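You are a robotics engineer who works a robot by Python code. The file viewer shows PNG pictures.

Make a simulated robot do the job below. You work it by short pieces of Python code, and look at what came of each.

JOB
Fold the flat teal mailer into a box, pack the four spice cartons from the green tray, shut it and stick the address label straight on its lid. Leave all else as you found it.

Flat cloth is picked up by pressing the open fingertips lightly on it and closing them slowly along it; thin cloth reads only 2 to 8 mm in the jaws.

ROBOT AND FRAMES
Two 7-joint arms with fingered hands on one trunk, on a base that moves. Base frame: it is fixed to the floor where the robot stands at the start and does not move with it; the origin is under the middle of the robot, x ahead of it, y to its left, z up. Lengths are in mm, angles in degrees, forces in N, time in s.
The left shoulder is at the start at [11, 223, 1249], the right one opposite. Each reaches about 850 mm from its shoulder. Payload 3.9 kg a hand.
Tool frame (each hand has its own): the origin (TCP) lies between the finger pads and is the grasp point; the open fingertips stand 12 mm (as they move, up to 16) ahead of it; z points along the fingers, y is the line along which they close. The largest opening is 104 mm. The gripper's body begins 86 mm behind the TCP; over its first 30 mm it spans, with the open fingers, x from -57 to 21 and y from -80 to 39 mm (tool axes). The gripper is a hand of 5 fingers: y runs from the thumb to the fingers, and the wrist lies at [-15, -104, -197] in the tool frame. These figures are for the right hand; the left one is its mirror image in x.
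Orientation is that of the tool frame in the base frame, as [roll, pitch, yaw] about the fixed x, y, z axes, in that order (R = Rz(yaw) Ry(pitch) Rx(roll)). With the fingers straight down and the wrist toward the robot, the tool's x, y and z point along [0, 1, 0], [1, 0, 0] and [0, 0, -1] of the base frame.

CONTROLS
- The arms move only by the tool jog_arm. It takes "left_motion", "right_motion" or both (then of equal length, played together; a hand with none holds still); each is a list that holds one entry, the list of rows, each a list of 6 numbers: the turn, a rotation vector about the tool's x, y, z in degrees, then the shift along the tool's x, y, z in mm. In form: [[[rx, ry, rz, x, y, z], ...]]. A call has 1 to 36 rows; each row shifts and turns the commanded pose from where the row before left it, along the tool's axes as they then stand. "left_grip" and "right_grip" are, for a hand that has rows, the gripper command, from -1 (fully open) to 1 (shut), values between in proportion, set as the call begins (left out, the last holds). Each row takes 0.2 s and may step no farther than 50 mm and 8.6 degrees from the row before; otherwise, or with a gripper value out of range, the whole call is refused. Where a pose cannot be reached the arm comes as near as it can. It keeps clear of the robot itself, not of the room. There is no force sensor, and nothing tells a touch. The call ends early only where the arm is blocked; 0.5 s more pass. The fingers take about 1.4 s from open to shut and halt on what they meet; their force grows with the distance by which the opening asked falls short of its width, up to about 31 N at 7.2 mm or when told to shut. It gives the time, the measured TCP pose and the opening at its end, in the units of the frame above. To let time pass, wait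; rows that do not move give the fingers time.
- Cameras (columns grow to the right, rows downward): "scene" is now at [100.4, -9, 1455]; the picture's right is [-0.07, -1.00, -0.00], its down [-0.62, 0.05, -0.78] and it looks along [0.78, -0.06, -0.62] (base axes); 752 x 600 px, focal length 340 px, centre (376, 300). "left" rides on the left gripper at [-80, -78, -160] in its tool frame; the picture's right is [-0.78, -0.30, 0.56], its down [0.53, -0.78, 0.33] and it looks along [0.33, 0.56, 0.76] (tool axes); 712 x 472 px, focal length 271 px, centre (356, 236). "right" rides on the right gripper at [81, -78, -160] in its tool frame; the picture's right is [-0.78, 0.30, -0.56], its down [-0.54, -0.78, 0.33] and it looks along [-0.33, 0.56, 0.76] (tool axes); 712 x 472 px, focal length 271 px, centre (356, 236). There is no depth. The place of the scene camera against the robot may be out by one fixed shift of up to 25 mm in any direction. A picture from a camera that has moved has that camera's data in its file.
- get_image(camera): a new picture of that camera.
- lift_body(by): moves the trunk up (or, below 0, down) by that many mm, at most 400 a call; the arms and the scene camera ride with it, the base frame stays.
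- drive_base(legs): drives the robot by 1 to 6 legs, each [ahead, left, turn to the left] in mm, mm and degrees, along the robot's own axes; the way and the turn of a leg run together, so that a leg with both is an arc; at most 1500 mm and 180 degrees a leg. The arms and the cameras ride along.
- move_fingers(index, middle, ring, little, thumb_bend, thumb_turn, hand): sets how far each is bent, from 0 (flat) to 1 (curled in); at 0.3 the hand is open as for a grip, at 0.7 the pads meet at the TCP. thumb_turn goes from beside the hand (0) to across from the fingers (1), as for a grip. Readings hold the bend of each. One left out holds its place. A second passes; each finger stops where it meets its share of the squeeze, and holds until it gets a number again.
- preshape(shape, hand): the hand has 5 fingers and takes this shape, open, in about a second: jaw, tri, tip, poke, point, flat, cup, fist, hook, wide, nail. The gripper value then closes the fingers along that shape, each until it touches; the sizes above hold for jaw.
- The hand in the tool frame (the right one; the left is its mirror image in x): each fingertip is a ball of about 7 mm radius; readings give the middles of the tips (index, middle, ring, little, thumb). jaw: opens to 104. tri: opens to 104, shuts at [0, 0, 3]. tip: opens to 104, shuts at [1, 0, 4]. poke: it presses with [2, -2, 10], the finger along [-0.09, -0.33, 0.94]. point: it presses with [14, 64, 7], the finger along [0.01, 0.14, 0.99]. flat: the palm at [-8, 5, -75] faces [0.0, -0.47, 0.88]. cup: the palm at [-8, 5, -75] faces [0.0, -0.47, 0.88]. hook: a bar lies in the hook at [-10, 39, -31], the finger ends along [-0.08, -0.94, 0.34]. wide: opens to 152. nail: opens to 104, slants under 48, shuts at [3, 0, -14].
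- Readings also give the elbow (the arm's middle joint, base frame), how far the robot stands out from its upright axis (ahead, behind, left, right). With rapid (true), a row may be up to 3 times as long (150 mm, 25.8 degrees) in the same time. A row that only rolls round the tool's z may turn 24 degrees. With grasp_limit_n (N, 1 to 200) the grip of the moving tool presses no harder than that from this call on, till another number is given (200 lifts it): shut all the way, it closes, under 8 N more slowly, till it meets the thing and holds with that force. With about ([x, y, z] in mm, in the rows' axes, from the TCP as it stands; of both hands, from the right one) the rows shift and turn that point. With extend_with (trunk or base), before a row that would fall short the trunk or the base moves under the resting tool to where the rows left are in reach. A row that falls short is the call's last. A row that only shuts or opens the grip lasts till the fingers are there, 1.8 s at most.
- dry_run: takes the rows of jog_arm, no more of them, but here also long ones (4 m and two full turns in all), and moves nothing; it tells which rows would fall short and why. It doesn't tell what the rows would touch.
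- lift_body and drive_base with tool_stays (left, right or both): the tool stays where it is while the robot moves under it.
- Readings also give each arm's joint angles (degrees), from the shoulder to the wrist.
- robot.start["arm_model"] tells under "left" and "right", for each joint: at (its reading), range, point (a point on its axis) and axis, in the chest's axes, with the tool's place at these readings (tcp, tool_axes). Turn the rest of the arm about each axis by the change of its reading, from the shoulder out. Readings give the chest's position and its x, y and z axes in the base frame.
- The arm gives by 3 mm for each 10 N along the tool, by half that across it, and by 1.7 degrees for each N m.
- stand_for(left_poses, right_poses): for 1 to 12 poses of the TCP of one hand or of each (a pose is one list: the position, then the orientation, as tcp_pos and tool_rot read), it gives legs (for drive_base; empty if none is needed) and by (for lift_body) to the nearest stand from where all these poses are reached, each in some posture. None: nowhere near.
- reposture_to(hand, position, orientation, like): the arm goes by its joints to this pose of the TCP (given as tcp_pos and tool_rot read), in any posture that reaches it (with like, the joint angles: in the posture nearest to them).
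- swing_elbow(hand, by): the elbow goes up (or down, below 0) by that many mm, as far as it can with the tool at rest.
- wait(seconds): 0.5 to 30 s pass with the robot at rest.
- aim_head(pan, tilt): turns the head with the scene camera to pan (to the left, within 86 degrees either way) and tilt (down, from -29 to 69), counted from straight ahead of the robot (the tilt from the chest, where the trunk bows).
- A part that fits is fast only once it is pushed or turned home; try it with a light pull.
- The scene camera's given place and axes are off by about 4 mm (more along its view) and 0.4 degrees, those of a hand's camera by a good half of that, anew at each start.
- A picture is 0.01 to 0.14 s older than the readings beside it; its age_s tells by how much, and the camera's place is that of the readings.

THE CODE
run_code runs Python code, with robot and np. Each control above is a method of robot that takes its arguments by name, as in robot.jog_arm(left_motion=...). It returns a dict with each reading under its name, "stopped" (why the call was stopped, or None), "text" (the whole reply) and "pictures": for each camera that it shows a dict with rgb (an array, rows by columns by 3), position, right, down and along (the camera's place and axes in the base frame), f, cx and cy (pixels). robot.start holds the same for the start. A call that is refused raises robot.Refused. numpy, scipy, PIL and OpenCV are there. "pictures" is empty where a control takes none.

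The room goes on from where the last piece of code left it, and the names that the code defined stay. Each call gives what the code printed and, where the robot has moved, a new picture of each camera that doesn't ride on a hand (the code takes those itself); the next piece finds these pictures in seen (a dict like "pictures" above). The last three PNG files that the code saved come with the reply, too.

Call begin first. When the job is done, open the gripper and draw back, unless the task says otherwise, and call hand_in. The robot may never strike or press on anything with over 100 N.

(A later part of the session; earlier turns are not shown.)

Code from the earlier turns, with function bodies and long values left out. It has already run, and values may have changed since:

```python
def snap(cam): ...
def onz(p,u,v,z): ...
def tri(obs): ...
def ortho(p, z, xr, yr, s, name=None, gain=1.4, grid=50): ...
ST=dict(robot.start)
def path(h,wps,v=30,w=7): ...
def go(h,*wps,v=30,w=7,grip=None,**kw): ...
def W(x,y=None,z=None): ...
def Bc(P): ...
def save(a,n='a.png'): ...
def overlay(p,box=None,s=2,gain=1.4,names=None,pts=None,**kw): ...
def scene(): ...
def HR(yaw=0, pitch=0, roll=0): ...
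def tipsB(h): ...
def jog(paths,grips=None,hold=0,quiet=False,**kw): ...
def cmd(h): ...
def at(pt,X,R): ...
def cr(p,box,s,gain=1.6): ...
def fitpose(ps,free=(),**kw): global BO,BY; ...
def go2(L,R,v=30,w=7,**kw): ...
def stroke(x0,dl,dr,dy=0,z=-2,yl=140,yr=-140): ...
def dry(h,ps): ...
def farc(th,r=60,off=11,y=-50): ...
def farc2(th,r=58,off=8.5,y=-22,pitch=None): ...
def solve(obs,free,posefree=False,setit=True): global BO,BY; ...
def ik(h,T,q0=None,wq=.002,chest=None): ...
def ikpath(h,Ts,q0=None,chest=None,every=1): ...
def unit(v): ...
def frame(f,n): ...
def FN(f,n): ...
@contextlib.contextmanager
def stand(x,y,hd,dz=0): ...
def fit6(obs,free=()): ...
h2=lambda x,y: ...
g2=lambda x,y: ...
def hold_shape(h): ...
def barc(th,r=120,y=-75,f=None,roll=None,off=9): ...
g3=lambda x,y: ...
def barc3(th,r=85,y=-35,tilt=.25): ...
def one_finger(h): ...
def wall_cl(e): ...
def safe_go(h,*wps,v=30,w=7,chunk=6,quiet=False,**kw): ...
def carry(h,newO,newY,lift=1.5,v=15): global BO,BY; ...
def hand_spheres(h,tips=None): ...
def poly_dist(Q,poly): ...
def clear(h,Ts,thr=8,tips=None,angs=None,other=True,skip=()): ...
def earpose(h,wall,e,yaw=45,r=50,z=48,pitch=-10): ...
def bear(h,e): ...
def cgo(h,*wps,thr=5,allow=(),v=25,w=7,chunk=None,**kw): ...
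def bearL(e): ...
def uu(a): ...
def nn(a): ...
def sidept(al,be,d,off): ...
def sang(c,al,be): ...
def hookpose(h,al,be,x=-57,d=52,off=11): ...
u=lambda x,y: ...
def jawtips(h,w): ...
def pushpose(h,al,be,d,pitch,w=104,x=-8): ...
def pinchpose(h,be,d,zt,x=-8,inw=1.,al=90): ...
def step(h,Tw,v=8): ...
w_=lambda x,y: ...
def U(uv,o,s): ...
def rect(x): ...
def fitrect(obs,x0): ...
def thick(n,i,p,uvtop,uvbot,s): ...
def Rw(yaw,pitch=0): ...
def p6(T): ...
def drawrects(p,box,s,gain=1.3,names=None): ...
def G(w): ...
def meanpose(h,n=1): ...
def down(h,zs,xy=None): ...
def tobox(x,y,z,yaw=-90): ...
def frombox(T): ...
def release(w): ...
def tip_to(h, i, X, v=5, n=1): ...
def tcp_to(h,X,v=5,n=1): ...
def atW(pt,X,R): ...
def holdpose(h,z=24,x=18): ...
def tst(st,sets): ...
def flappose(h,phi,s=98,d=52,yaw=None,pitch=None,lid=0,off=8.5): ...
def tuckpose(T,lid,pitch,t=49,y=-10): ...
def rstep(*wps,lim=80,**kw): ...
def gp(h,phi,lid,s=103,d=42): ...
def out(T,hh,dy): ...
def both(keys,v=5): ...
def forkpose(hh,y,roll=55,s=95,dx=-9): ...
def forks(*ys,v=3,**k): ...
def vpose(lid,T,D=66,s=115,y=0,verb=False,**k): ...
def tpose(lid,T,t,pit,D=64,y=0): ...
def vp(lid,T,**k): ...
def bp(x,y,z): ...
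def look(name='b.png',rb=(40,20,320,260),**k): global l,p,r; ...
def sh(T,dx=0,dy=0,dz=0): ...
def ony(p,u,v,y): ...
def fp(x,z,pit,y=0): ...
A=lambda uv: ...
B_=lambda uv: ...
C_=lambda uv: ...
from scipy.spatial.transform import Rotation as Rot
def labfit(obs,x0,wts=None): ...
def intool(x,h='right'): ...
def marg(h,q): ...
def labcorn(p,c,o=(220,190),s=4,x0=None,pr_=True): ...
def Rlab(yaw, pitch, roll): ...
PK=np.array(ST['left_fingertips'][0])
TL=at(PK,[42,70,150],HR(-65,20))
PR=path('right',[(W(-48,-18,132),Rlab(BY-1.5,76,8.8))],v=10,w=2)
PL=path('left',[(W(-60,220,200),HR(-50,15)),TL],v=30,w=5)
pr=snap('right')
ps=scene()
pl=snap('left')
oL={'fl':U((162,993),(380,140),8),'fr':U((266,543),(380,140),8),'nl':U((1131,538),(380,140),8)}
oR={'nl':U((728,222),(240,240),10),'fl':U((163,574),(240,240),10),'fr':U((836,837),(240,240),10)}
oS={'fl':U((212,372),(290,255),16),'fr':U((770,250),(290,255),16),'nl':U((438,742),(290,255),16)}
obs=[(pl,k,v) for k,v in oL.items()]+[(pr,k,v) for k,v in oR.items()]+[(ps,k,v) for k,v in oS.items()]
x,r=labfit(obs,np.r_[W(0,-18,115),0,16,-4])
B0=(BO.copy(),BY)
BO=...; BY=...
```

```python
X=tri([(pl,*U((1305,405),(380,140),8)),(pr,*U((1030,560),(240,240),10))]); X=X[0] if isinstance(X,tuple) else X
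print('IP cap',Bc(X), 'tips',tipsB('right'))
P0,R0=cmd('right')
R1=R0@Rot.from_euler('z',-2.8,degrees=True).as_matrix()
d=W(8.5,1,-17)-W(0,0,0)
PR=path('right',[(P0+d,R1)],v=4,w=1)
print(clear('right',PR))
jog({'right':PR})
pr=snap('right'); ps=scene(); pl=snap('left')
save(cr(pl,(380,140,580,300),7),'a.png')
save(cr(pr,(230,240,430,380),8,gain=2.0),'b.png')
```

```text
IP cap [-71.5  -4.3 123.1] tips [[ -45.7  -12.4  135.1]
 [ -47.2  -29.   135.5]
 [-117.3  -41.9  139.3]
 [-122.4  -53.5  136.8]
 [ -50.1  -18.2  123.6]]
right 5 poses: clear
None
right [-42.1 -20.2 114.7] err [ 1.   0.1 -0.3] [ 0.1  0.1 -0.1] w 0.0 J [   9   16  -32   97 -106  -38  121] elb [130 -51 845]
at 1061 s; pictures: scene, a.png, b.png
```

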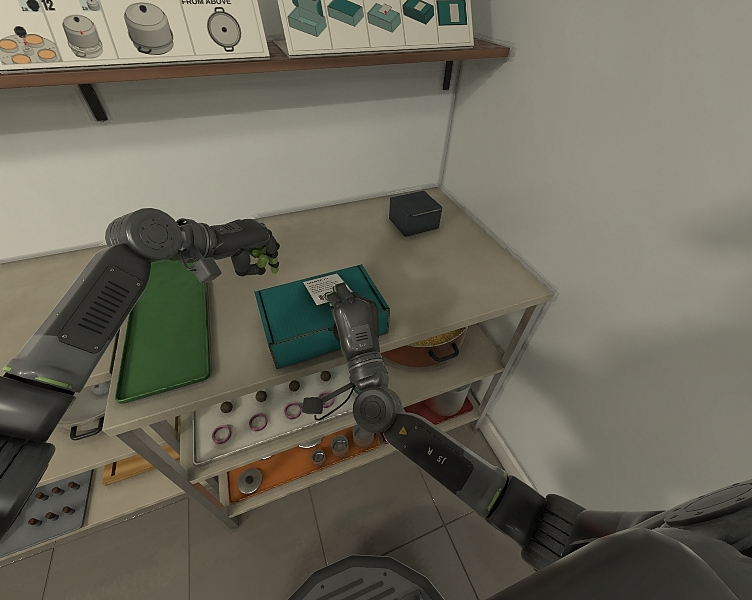

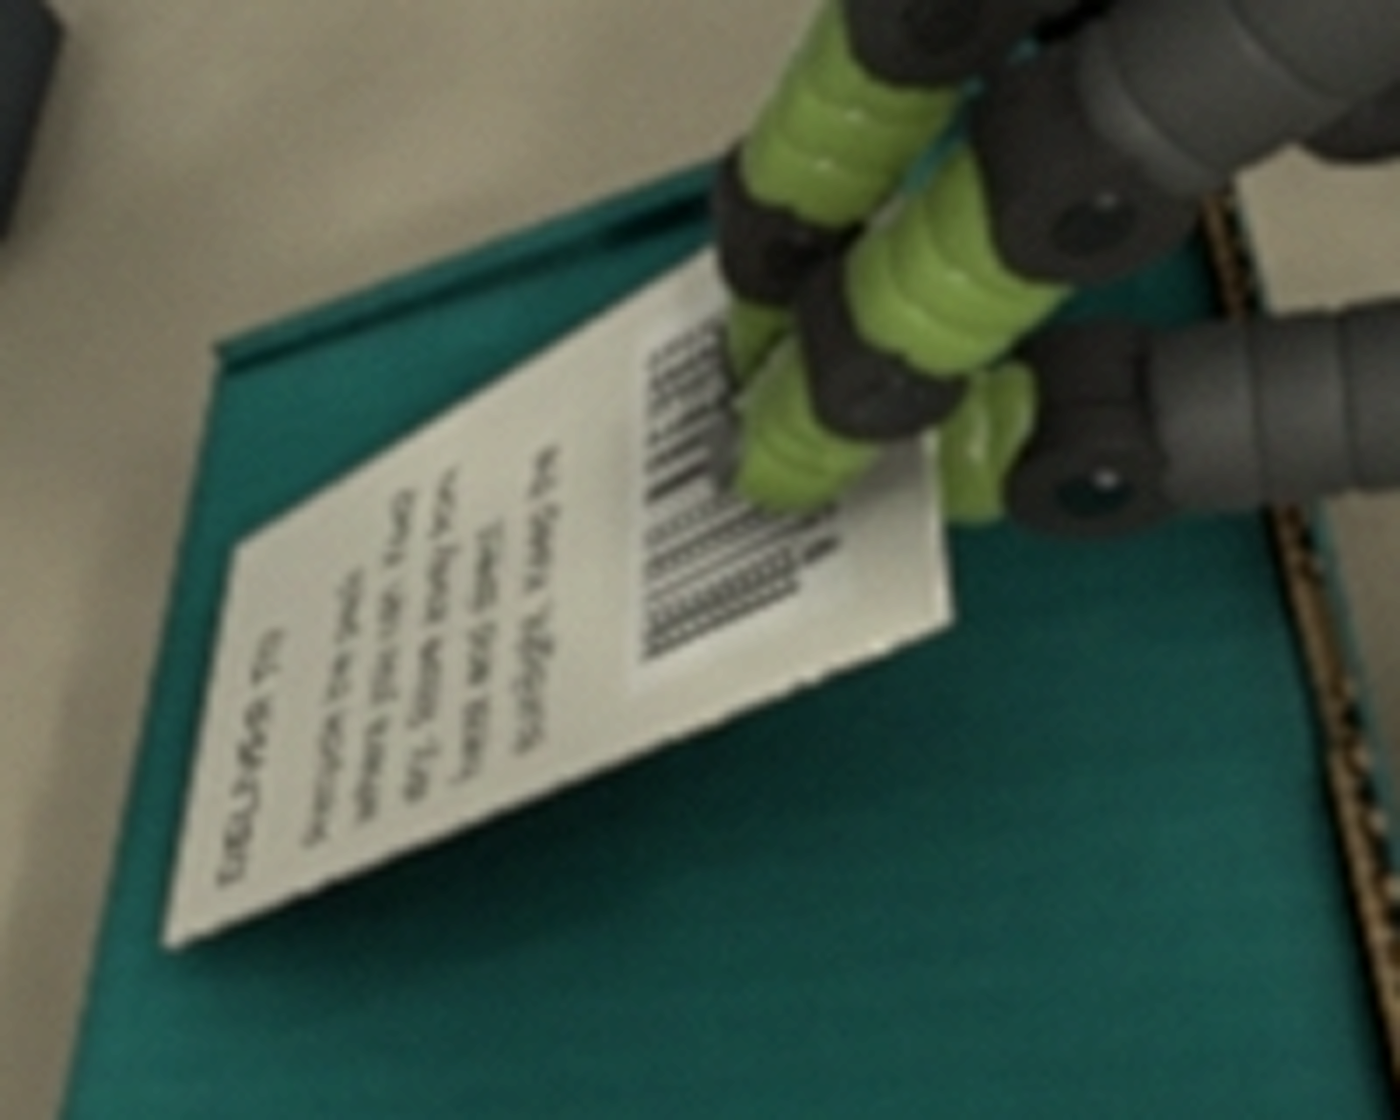

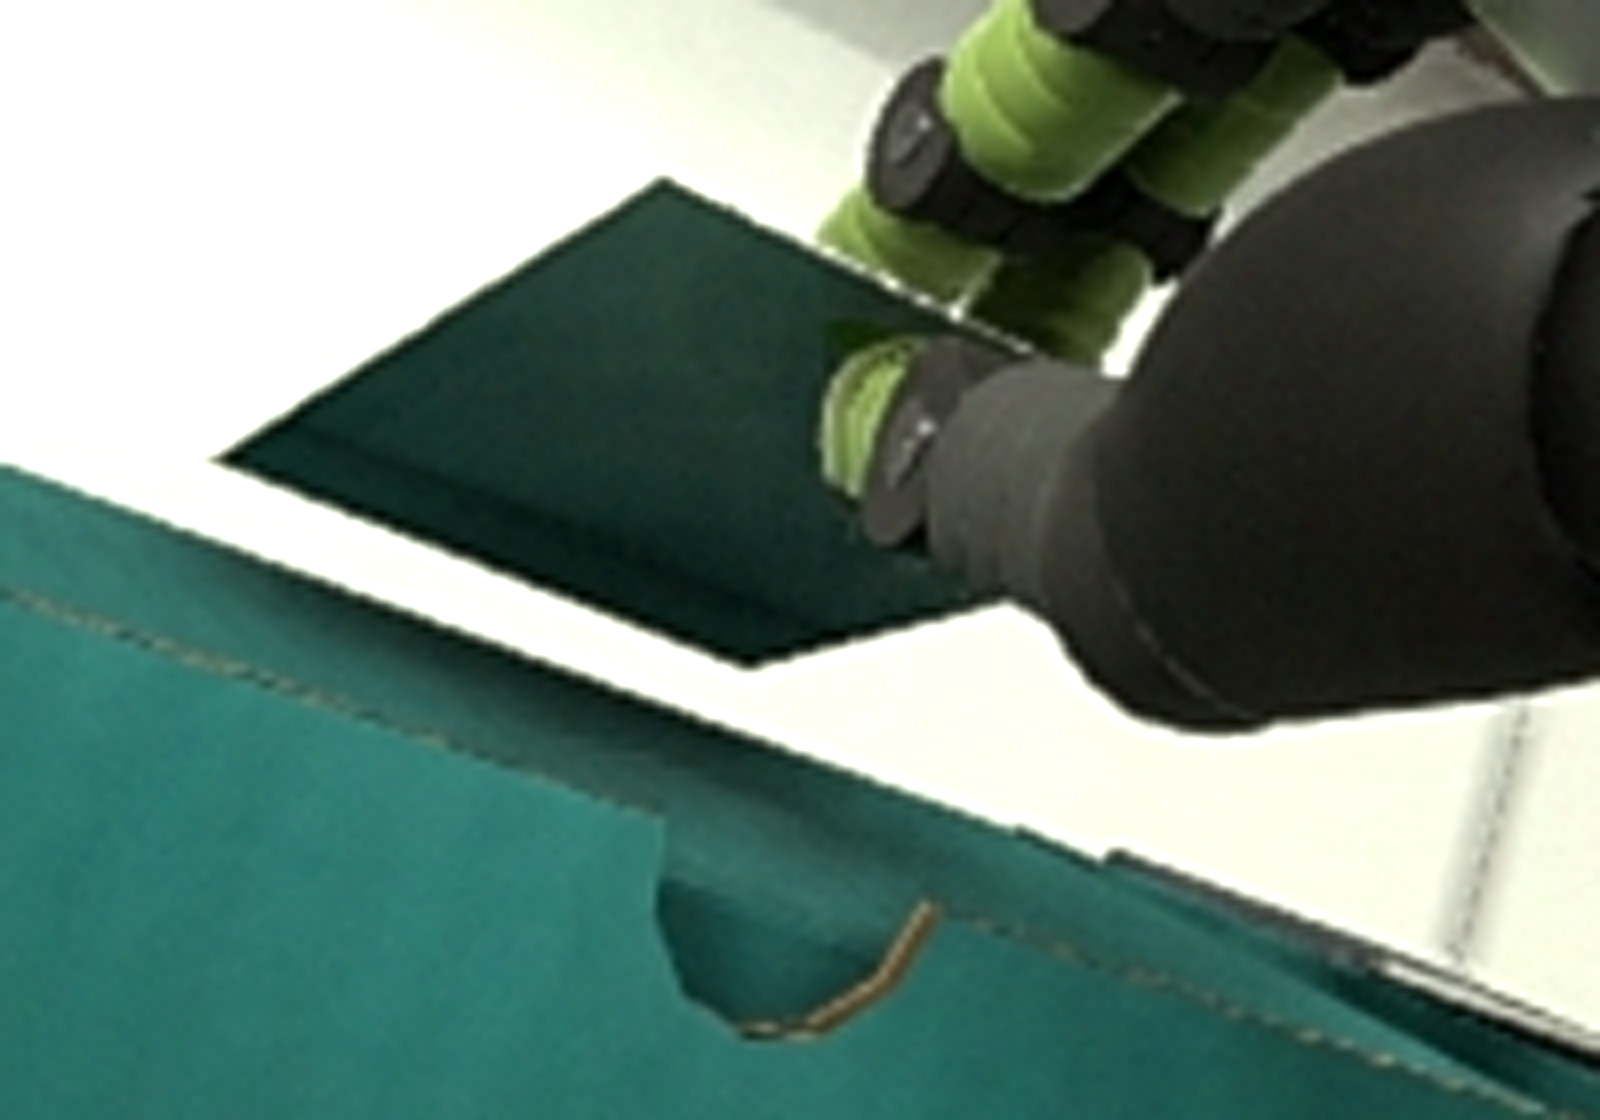

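```python
oL={'fl':U((165,949),(380,140),7),'fr':U((235,545),(380,140),7),'nl':U((953,620),(380,140),7)}
oR={'nl':U((663,176),(230,240),8),'fl':U((210,460),(230,240),8),'fr':U((749,671),(230,240),8)}
for k in ['fl','fr','nl']:
    X=tri([(pl,*oL[k]),(pr,*oR[k])]); X=X[0] if isinstance(X,tuple) else X
    print(k,Bc(X))
obs=[(pl,k,v) for k,v in oL.items()]+[(pr,k,v) for k,v in oR.items()]
x,r=labfit(obs,np.r_[W(0,-18,115),0,16,-4]); print(x,Bc(x[:3]),r,BY)
# box corners by the left camera at wall-top height
print(Bc(onz(pl,*U((216,345),(380,140),7),785+76)))
o=ortho(ps,785+80,(570,770),(-70,200),5,name='a.png',gain=1.3)
```

```text
fl [57.  18.5 85.1]
fr [ 57.3 -57.1  84.9]
nl [-52.1  18.3 117.9]
[672.3  47.3 886.3   0.1  16.7  -4.9] [  2.9 -19.9 101.3] [-1.  -1.6 -0.4 -1.1  0.7 -1.2 -0.9 -0.1 -1.9  0.7 -0.5  0.7] -4.693037164839956
[  76.7 -121.4   76. ]
at 1061 s; pictures: a.png
```

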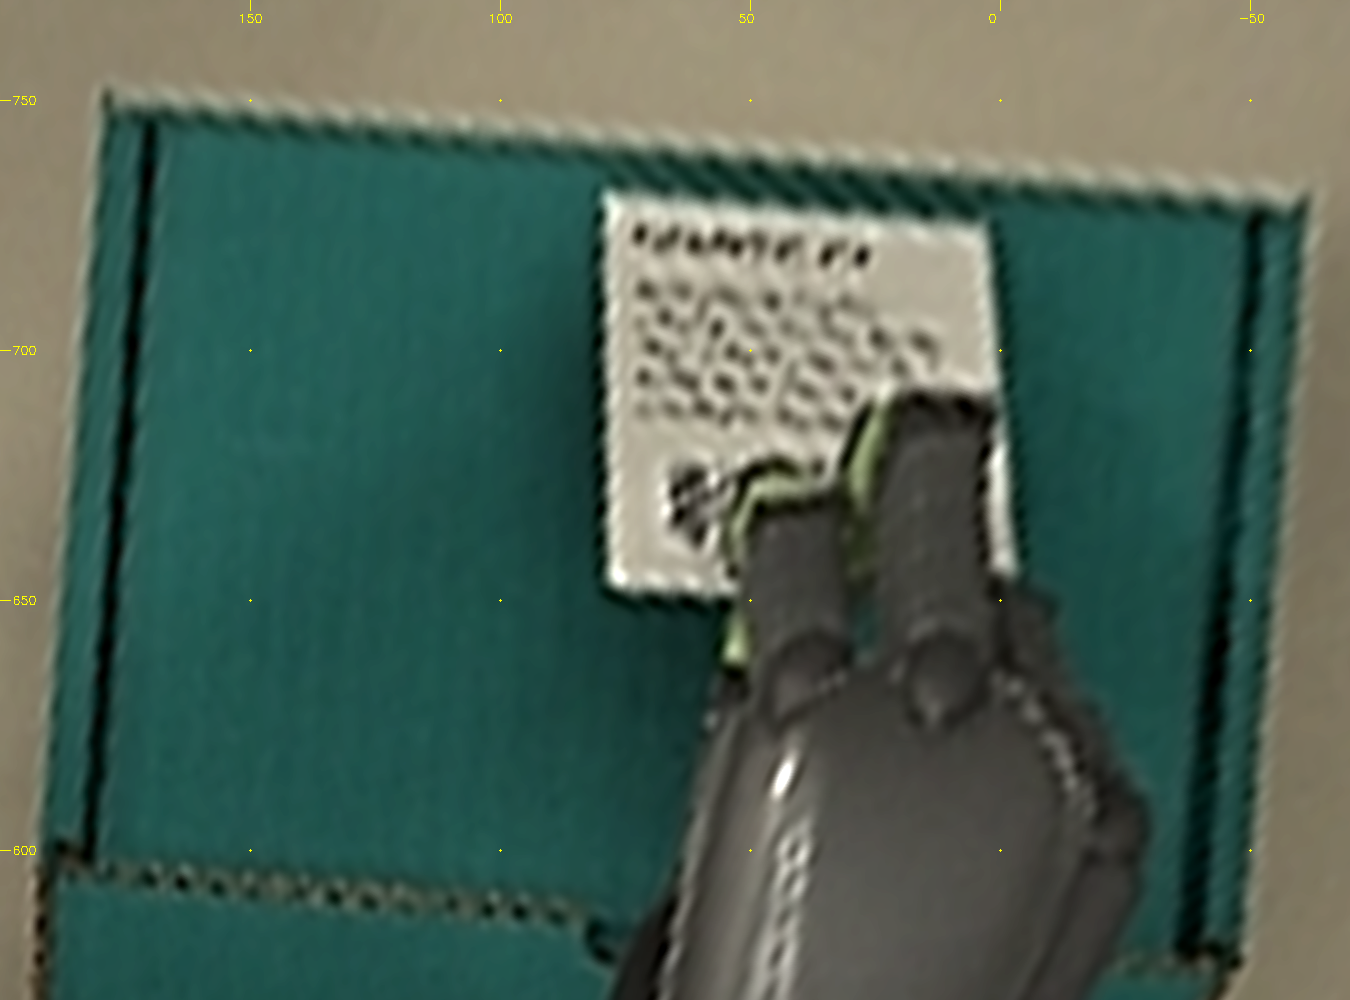

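```python
P0,R0=cmd('right')
PR=path('right',[(P0+np.array([0,0,-11.]),R0)],v=3,w=1)
TL=at(PK,[48,10,120],HR(-65,20))
PL=path('left',[TL],v=18,w=5)
print(len(PR),len(PL)); print(clear('left',PL))
jog({'right':PR,'left':PL})
pr=snap('right'); ps=scene(); pl=snap('left')
save(pl['rgb'],'l.png')
save(cr(pr,(200,220,430,380),7,gain=2.0),'b.png')
print(tipsB('right'),tipsB('left')[0])
```

```text
4 4
left 4 poses: clear
None
right [-42.9 -17.8 102.2] err [ 0.2  2.4 -1.8] [-0.   0.  -0.1] w 0.0 J [  10   16  -34   95 -108  -40  124] elb [132 -53 846]
left [ 48.4  13.9 124.7] err [ 1.1 -0.5  2. ] [ 0.  -0.1  0.2] w 0.0 J [ 64   3 -46  54  70 -51 -34] elb [ 448  433 1015]
[[ -37.9  -10.7  105.9]
 [ -39.2  -27.3  107.2]
 [-109.2  -40.6  111.7]
 [-114.2  -52.3  109.8]
 [ -42.2  -17.1   94.7]] [ 47.7  11.7 122.5]
at 1062 s; pictures: scene, l.png, b.png
```

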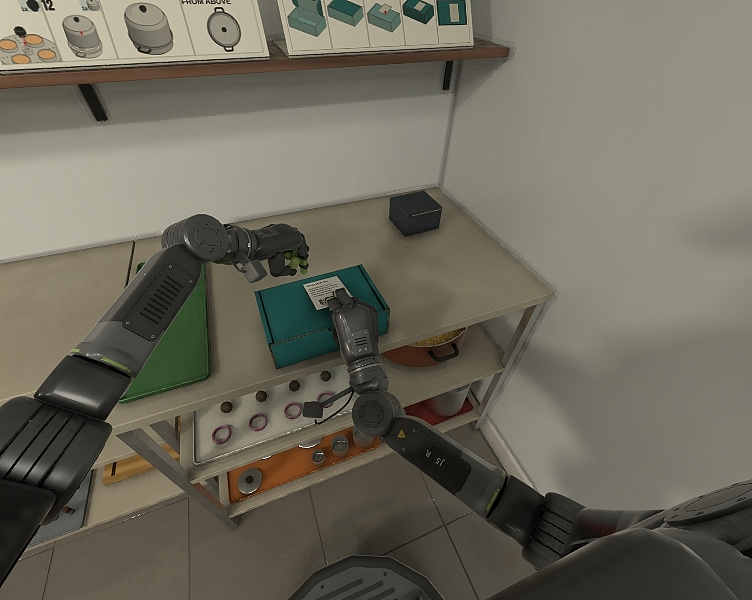

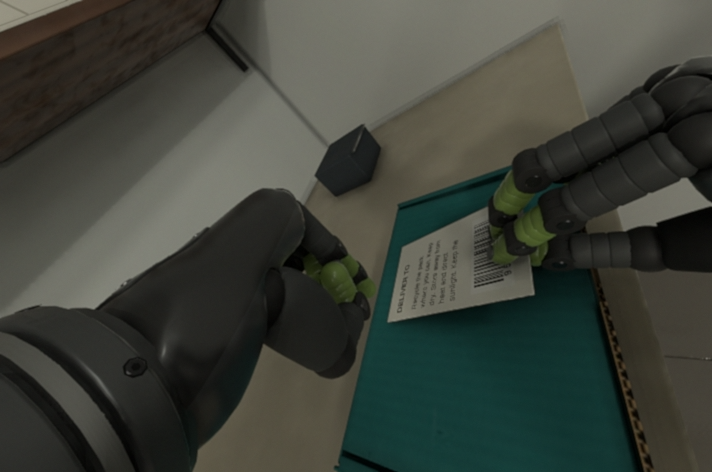

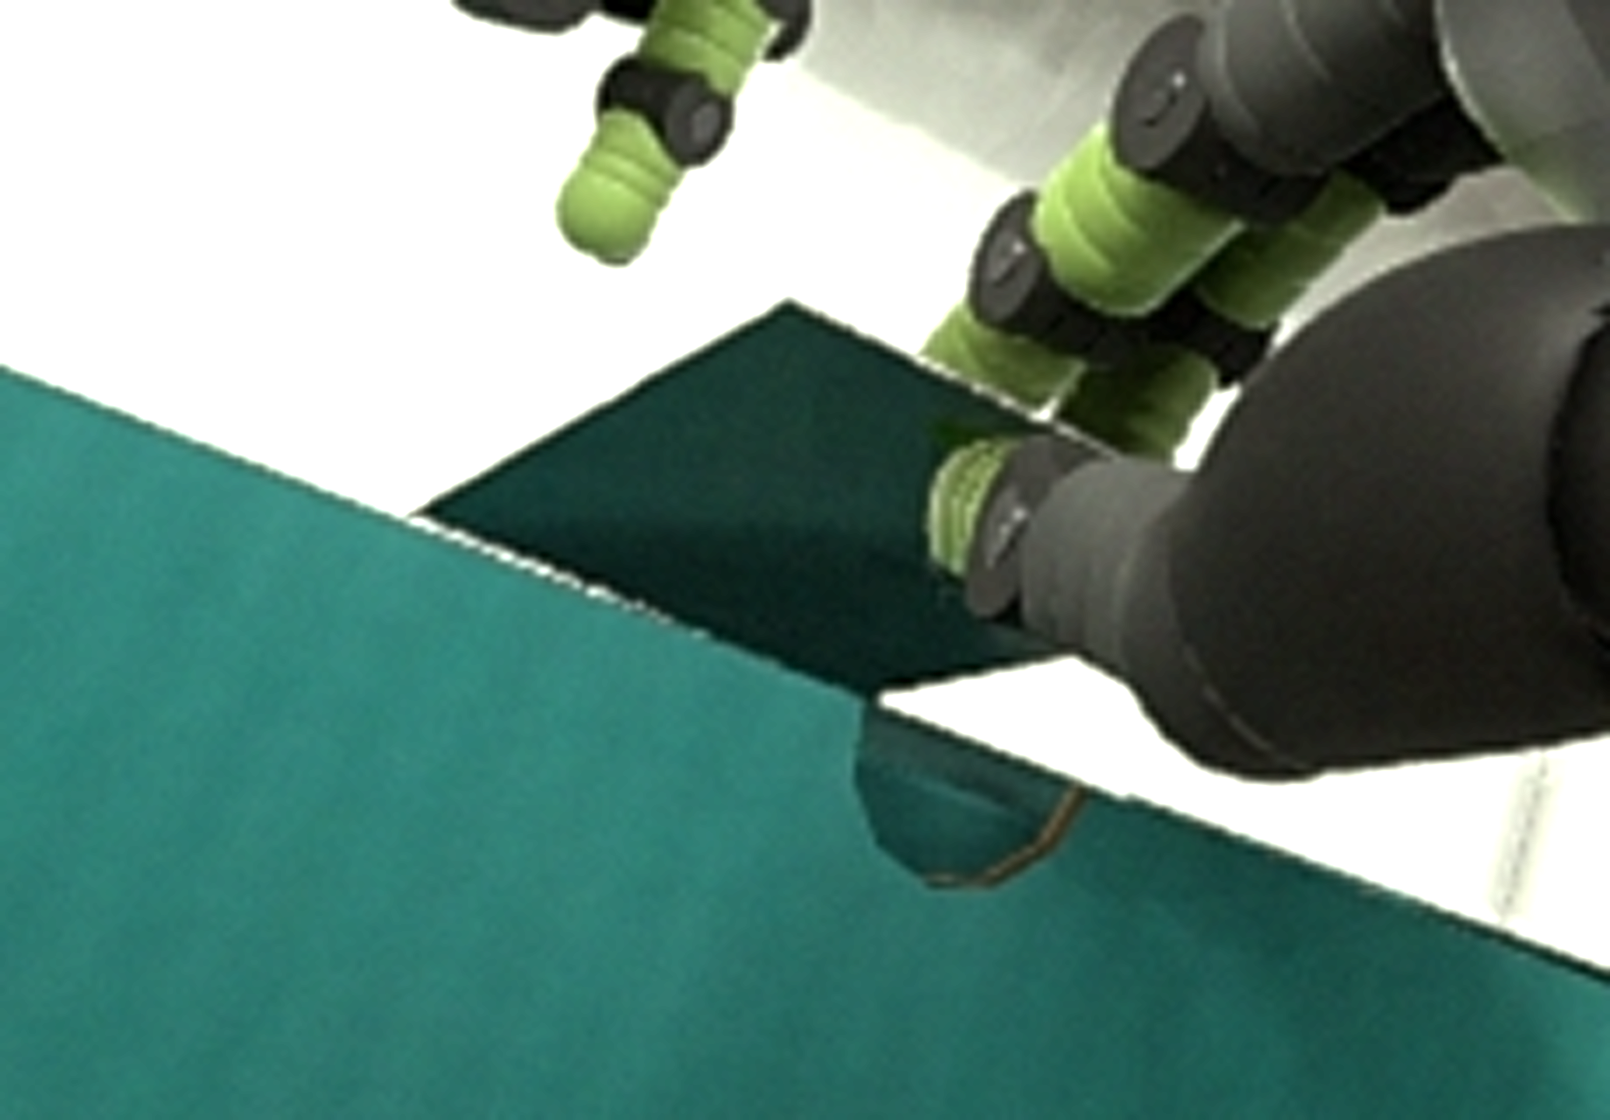

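```python
def orthoB(p,z,xr=(-95,95),yr=(-135,135),s=5,gain=1.4,name='a.png',lines=True):
    xs=np.arange(xr[1],xr[0],-1/s); ys=np.arange(yr[1],yr[0],-1/s)
    Y,X=np.meshgrid(ys,xs)
    c,sn=np.cos(np.radians(BY)),np.sin(np.radians(BY))
    P=np.stack([BO[0]+c*X-sn*Y,BO[1]+sn*X+c*Y,np.full_like(X,BO[2]+z)],-1)-np.array(p['position'])
    d=P@np.array(p['along']); u=p['cx']+p['f']*(P@np.array(p['right']))/d; v=p['cy']+p['f']*(P@np.array(p['down']))/d
    import cv2
    im=cv2.remap(np.ascontiguousarray(p['rgb']),(u-0.5).astype(np.float32),(v-0.5).astype(np.float32),cv2.INTER_CUBIC)
    im=np.clip(im.astype(float)*gain,0,255).astype(np.uint8)
    raw=im.copy()
    if lines:
        for gx in range(-100,101,20):
            for gy in range(-140,141,20):
                a=(int((yr[1]-gy)*s),int((xr[1]-gx)*s)); cv2.circle(im,a,2,(255,0,0) if gx==0 or gy==0 else (255,255,0),-1)
    if name: save(im,name)
    return raw
o=orthoB(pl,75.5)
print(Bc(onz(pl,387.5,322,785+75.5)),Bc(onz(pl,401.5,247,785+75.5)))
```

```text
[60.1 20.3 75.5] [ 60.6 -55.7  75.5]
at 1062 s; pictures: a.png
```

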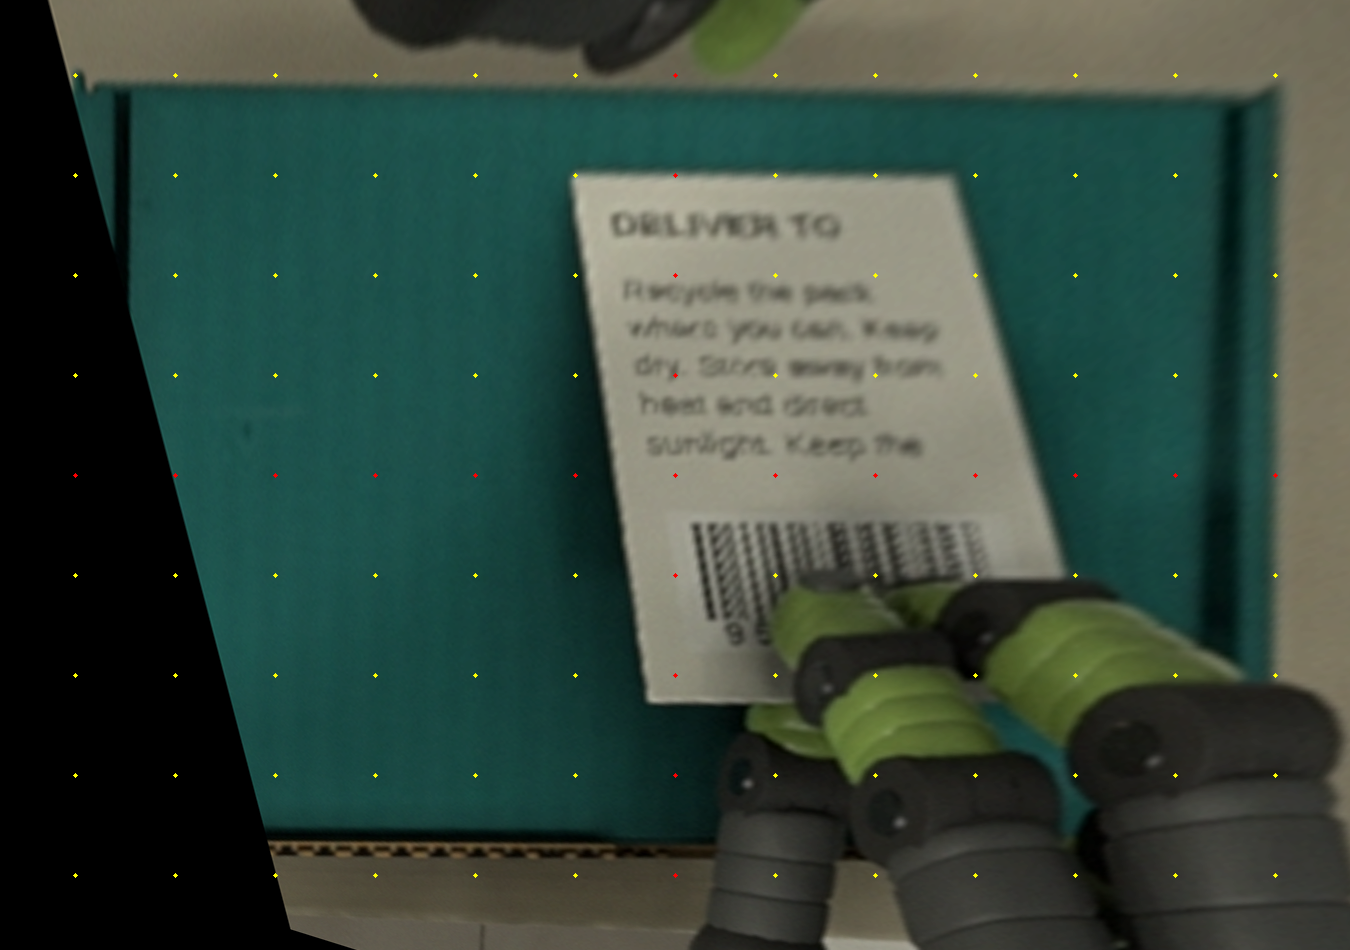

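```python
P0,R0=cmd('right')
d=W(-2,1,-5)-W(0,0,0)
R1=Rot.from_euler('z',-0.5,degrees=True).as_matrix()@R0
PR=path('right',[(P0+d,R1)],v=1.5,w=1)
TL=at(PK,[49,-18,96],HR(-65,20))
PL=path('left',[TL],v=10,w=5)
print(len(PR),len(PL)); print(clear('left',PL))
jog({'right':PR,'left':PL})
pr=snap('right'); ps=scene(); pl=snap('left')
o=orthoB(pl,75.5)
save(cr(pr,(200,220,430,380),7,gain=2.0),'b.png')
print(tipsB('right'),tipsB('left')[0])
```

```text
4 4
left 4 poses: clear
None
right [-43.9 -18.7  98.8] err [ 1.2  0.5 -0.2] [ 0.2  0.1 -0.1] w 0.0 J [  10   16  -34   94 -108  -41  124] elb [131 -48 850]
left [ 48.4 -12.7  98.8] err [0.1 1.  0.1] [ 0.  -0.1  0.2] w 0.0 J [ 64  -2 -49  47  72 -46 -38] elb [ 443  410 1018]
[[ -39.6  -10.1  102.1]
 [ -40.1  -28.9  102.3]
 [-110.4  -41.   108.4]
 [-115.5  -52.6  106.4]
 [ -43.2  -18.    91.5]] [ 47.6 -14.9  96.6]
at 1064 s; pictures: scene, a.png, b.png
```

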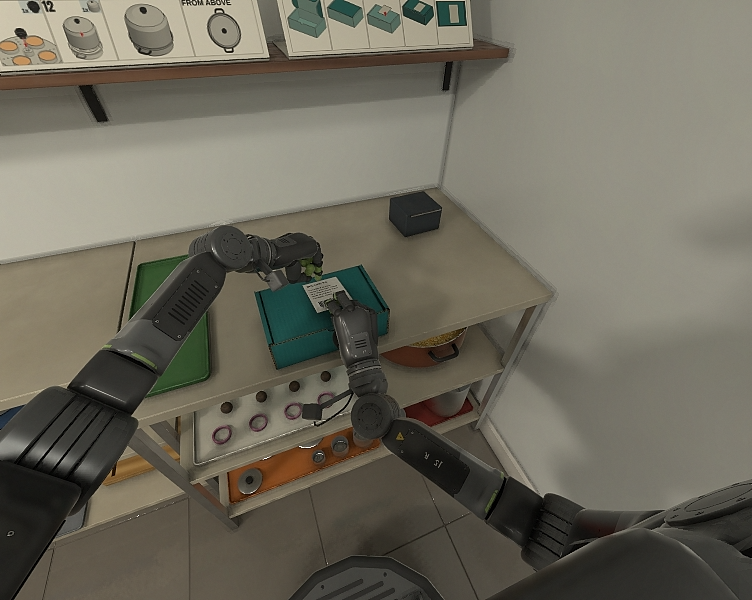

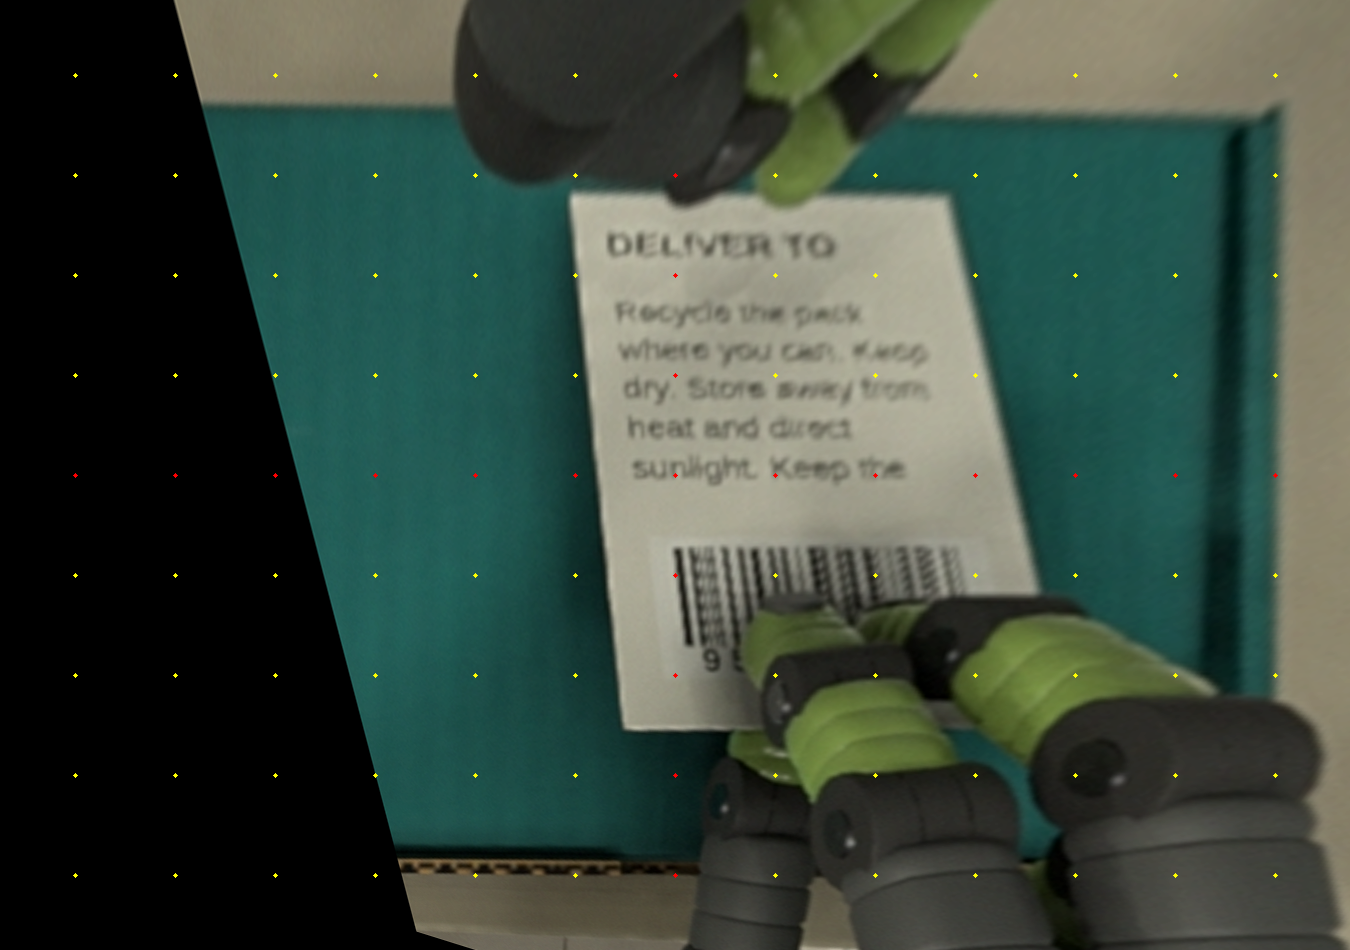

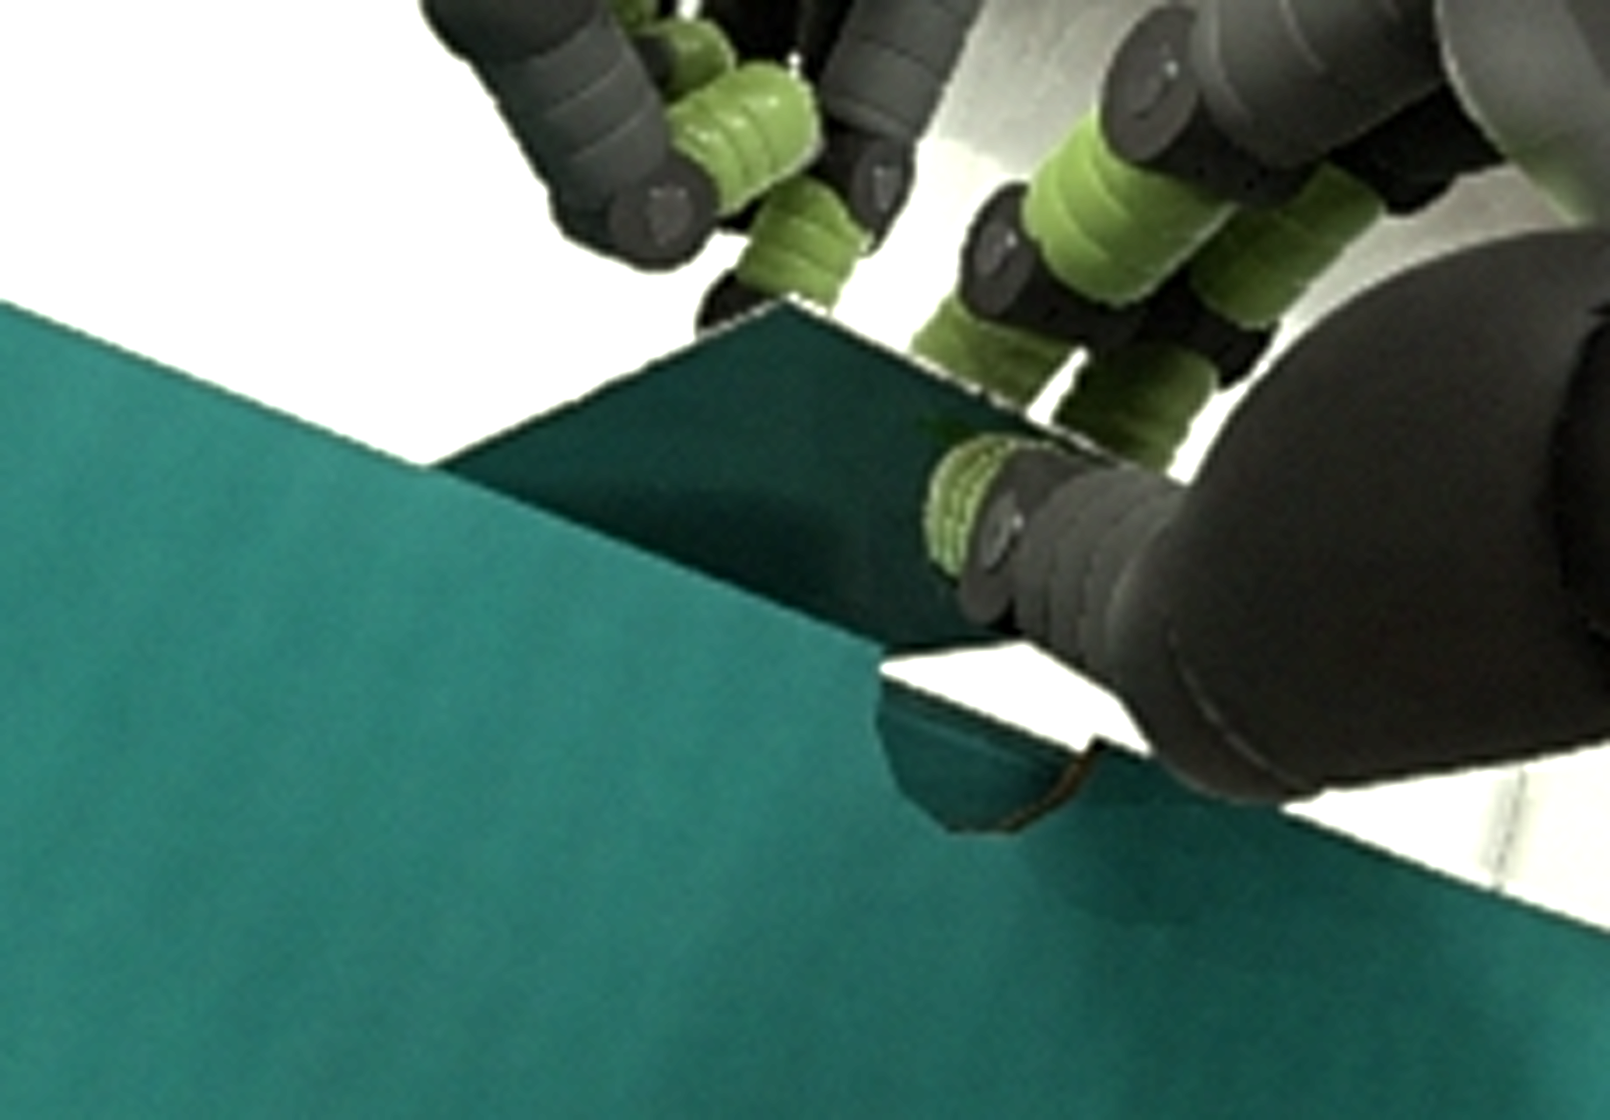

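```python
B0=(BO.copy(),BY)
for pp_ in ([ps],[pl],[pr]):
    BO,BY=B0[0].copy(),B0[1]; fitpose(pp_)
BO,BY=B0[0].copy(),B0[1]
PK=np.array(ST['left_fingertips'][0]); print(PK)
for z in [90,86,83]:
    go('left',at(PK,[47.5,-19,z],HR(-65,20)),v=2.5,w=1)
    print(z,tipsB('left')[0],np.array(ST['left_fingertips'][0]),tipsB('right')[[0,1,4]].round(1).tolist())
pr=snap('right'); ps=scene(); pl=snap('left')
o=orthoB(pl,75.5)
save(cr(pr,(200,220,430,380),7,gain=2.0),'b.png')
```

```text
fit [667.7  64.6 785. ] -4.16 {} 2003
fit [667.8  69.6 785. ] -5.29 {} 12985
fit [671.7  63.1 785. ] -2.64 {} 1960
[-1.6  0.8  2.6]
left [ 49.9 -15.4  92.2] err [1.7 1.4 0. ] [ 0.  -0.1  0.2] w 0.0 J [ 66  -1 -53  45  76 -44 -38] elb [ 447  410 1023]
90 [ 49.2 -17.6  90. ] [-1.6  0.8  2.6] [[-39.7, -10.1, 101.9], [-39.5, -26.6, 101.6], [-43.3, -17.9, 91.3]]
left [ 50.3 -15.6  87.3] err [ 2.1  1.2 -0.9] [ 0.  -0.1  0.2] w 0.0 J [ 66  -2 -53  44  76 -44 -39] elb [ 445  409 1021]
86 [ 49.6 -17.8  85.1] [-1.6  0.8  2.6] [[-39.6, -10.1, 102.1], [-39.4, -26.6, 101.8], [-43.2, -18.0, 91.5]]
left [ 49.3 -16.4  85.7] err [1.  0.5 0.5] [-0.1 -0.   0.3] w 0.0 J [ 65  -2 -53  44  76 -43 -39] elb [ 445  405 1022]
83 [ 48.1 -18.6  83.1] [-2.   0.5  3. ] [[-39.8, -10.2, 102.0], [-39.6, -26.7, 101.7], [-43.4, -18.0, 91.4]]
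at 1067 s; pictures: scene, a.png, b.png
```

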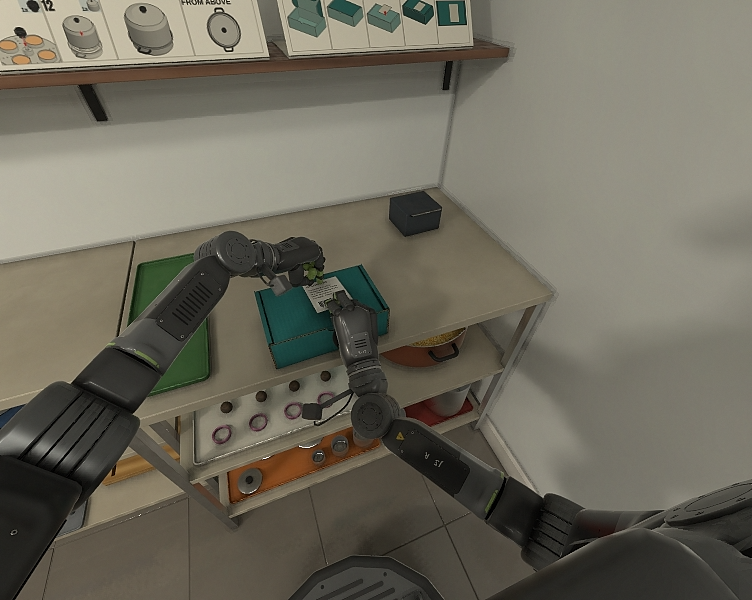

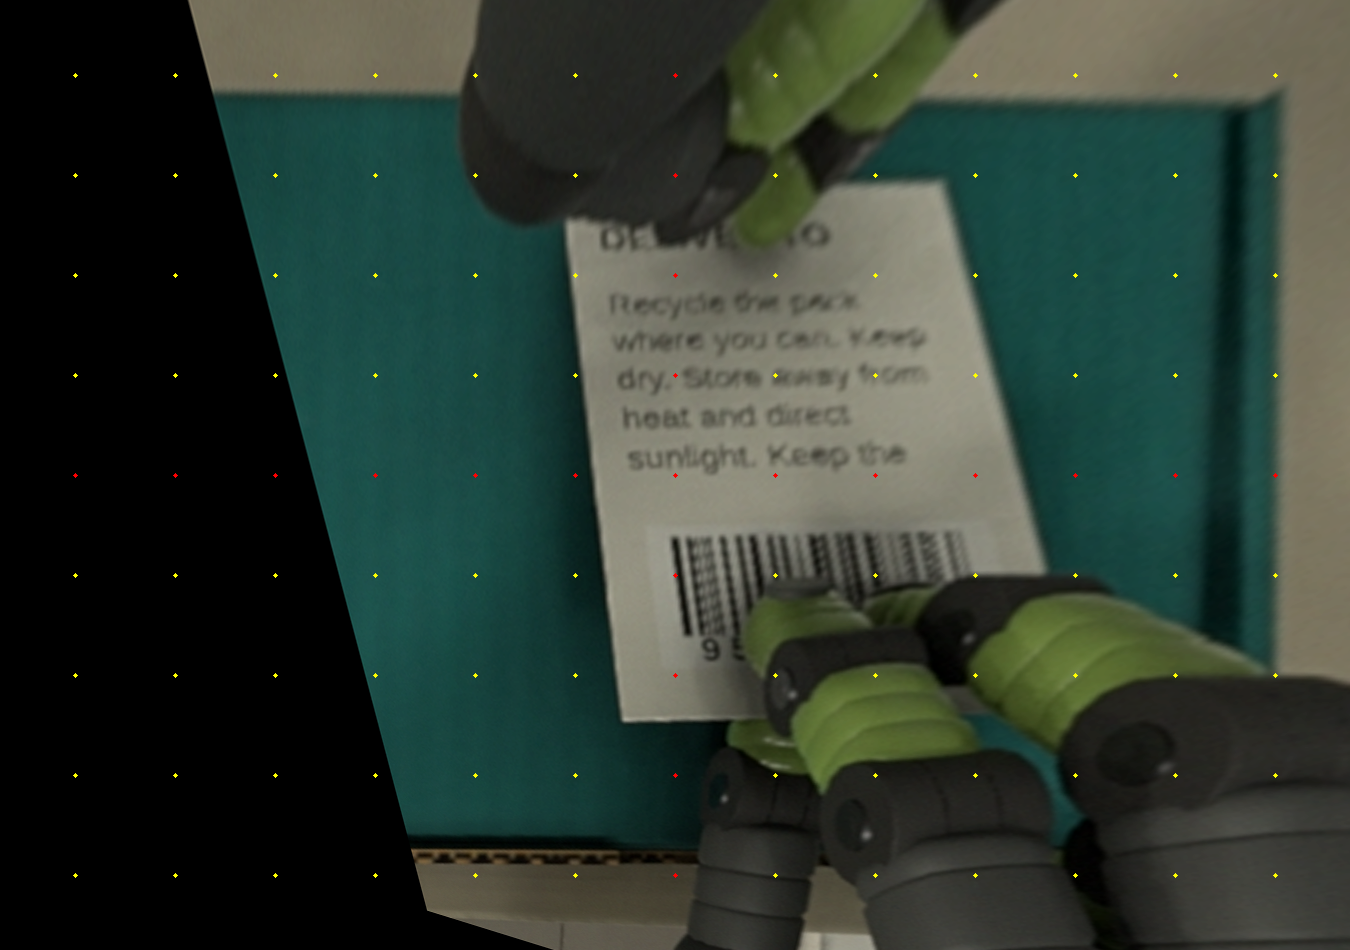

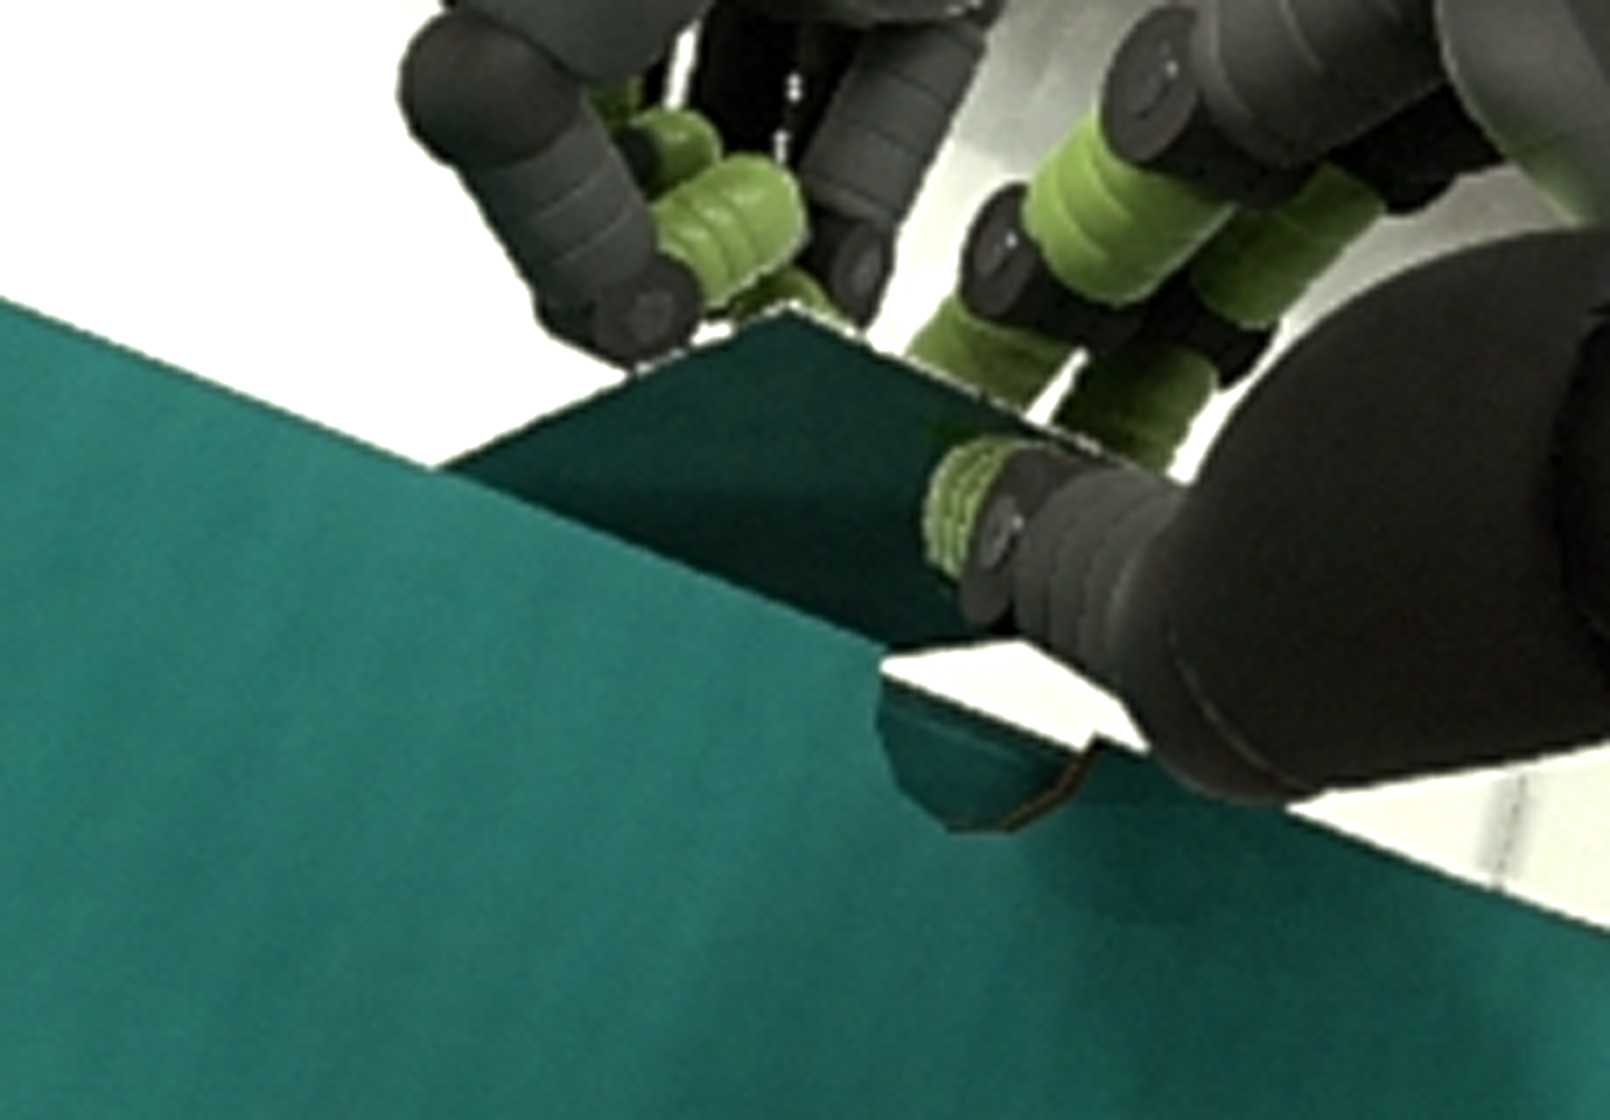

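```python
def edge_slope(im,x0,x1,y0,y1,sign=1):
    g=im.astype(float).mean(2)
    from scipy.ndimage import gaussian_filter
    g=gaussian_filter(g,(1.5,4))
    d=np.gradient(g,axis=0)*sign
    xs=np.arange(x0,x1,4); ys=[]
    for x_ in xs:
        c=d[y0:y1,x_]; i=int(np.clip(np.argmax(c),1,len(c)-2))
        ys.append(y0+i+0.5*(c[i-1]-c[i+1])/(c[i-1]-2*c[i]+c[i+1]))
    a=np.polyfit(xs,ys,1); return round(float(np.degrees(np.arctan(a[0]))),2),round(float(np.mean(ys)),1),round(float(np.std(np.polyval(a,xs)-ys)),2)
print('back L',edge_slope(o,230,450,80,115,-1),'back R',edge_slope(o,940,1210,80,120,-1))
print('barcode',edge_slope(o,680,955,520,550,-1),'far',edge_slope(o,855,935,165,200,1),'near',edge_slope(o,630,720,705,735,-1))
P0,R0=cmd('right'); C=W(48,-18.6,75); Q=Rot.from_euler('z',-1.5,degrees=True).as_matrix()
go('right',(C+Q@(P0-C),Q@R0),v=1,w=0.5)
pl=snap('left'); o=orthoB(pl,75.5)
print('back L',edge_slope(o,230,450,80,115,-1),'back R',edge_slope(o,940,1210,80,120,-1))
print('barcode',edge_slope(o,680,945,520,550,-1),'far',edge_slope(o,855,935,165,200,1),'near',edge_slope(o,625,710,705,735,-1))
```

```text
back L (0.49, 92.5, 0.22) back R (0.49, 100.0, 0.52)
barcode (-1.38, 533.8, 0.71) far (-1.18, 182.7, 0.29) near (-1.03, 720.6, 0.15)
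right [-43.6 -16.5  98. ] err [ 1.5  0.3 -1. ] [0.2 0.1 0.1] w 0.0 J [   9   14  -34   93 -108  -42  122] elb [134 -43 845]
back L (0.48, 95.1, 0.14) back R (0.3, 102.2, 0.57)
barcode (0.32, 537.6, 0.76) far (0.28, 188.3, 0.36) near (0.77, 720.0, 0.15)
at 1068 s; pictures: scene, a.png
```

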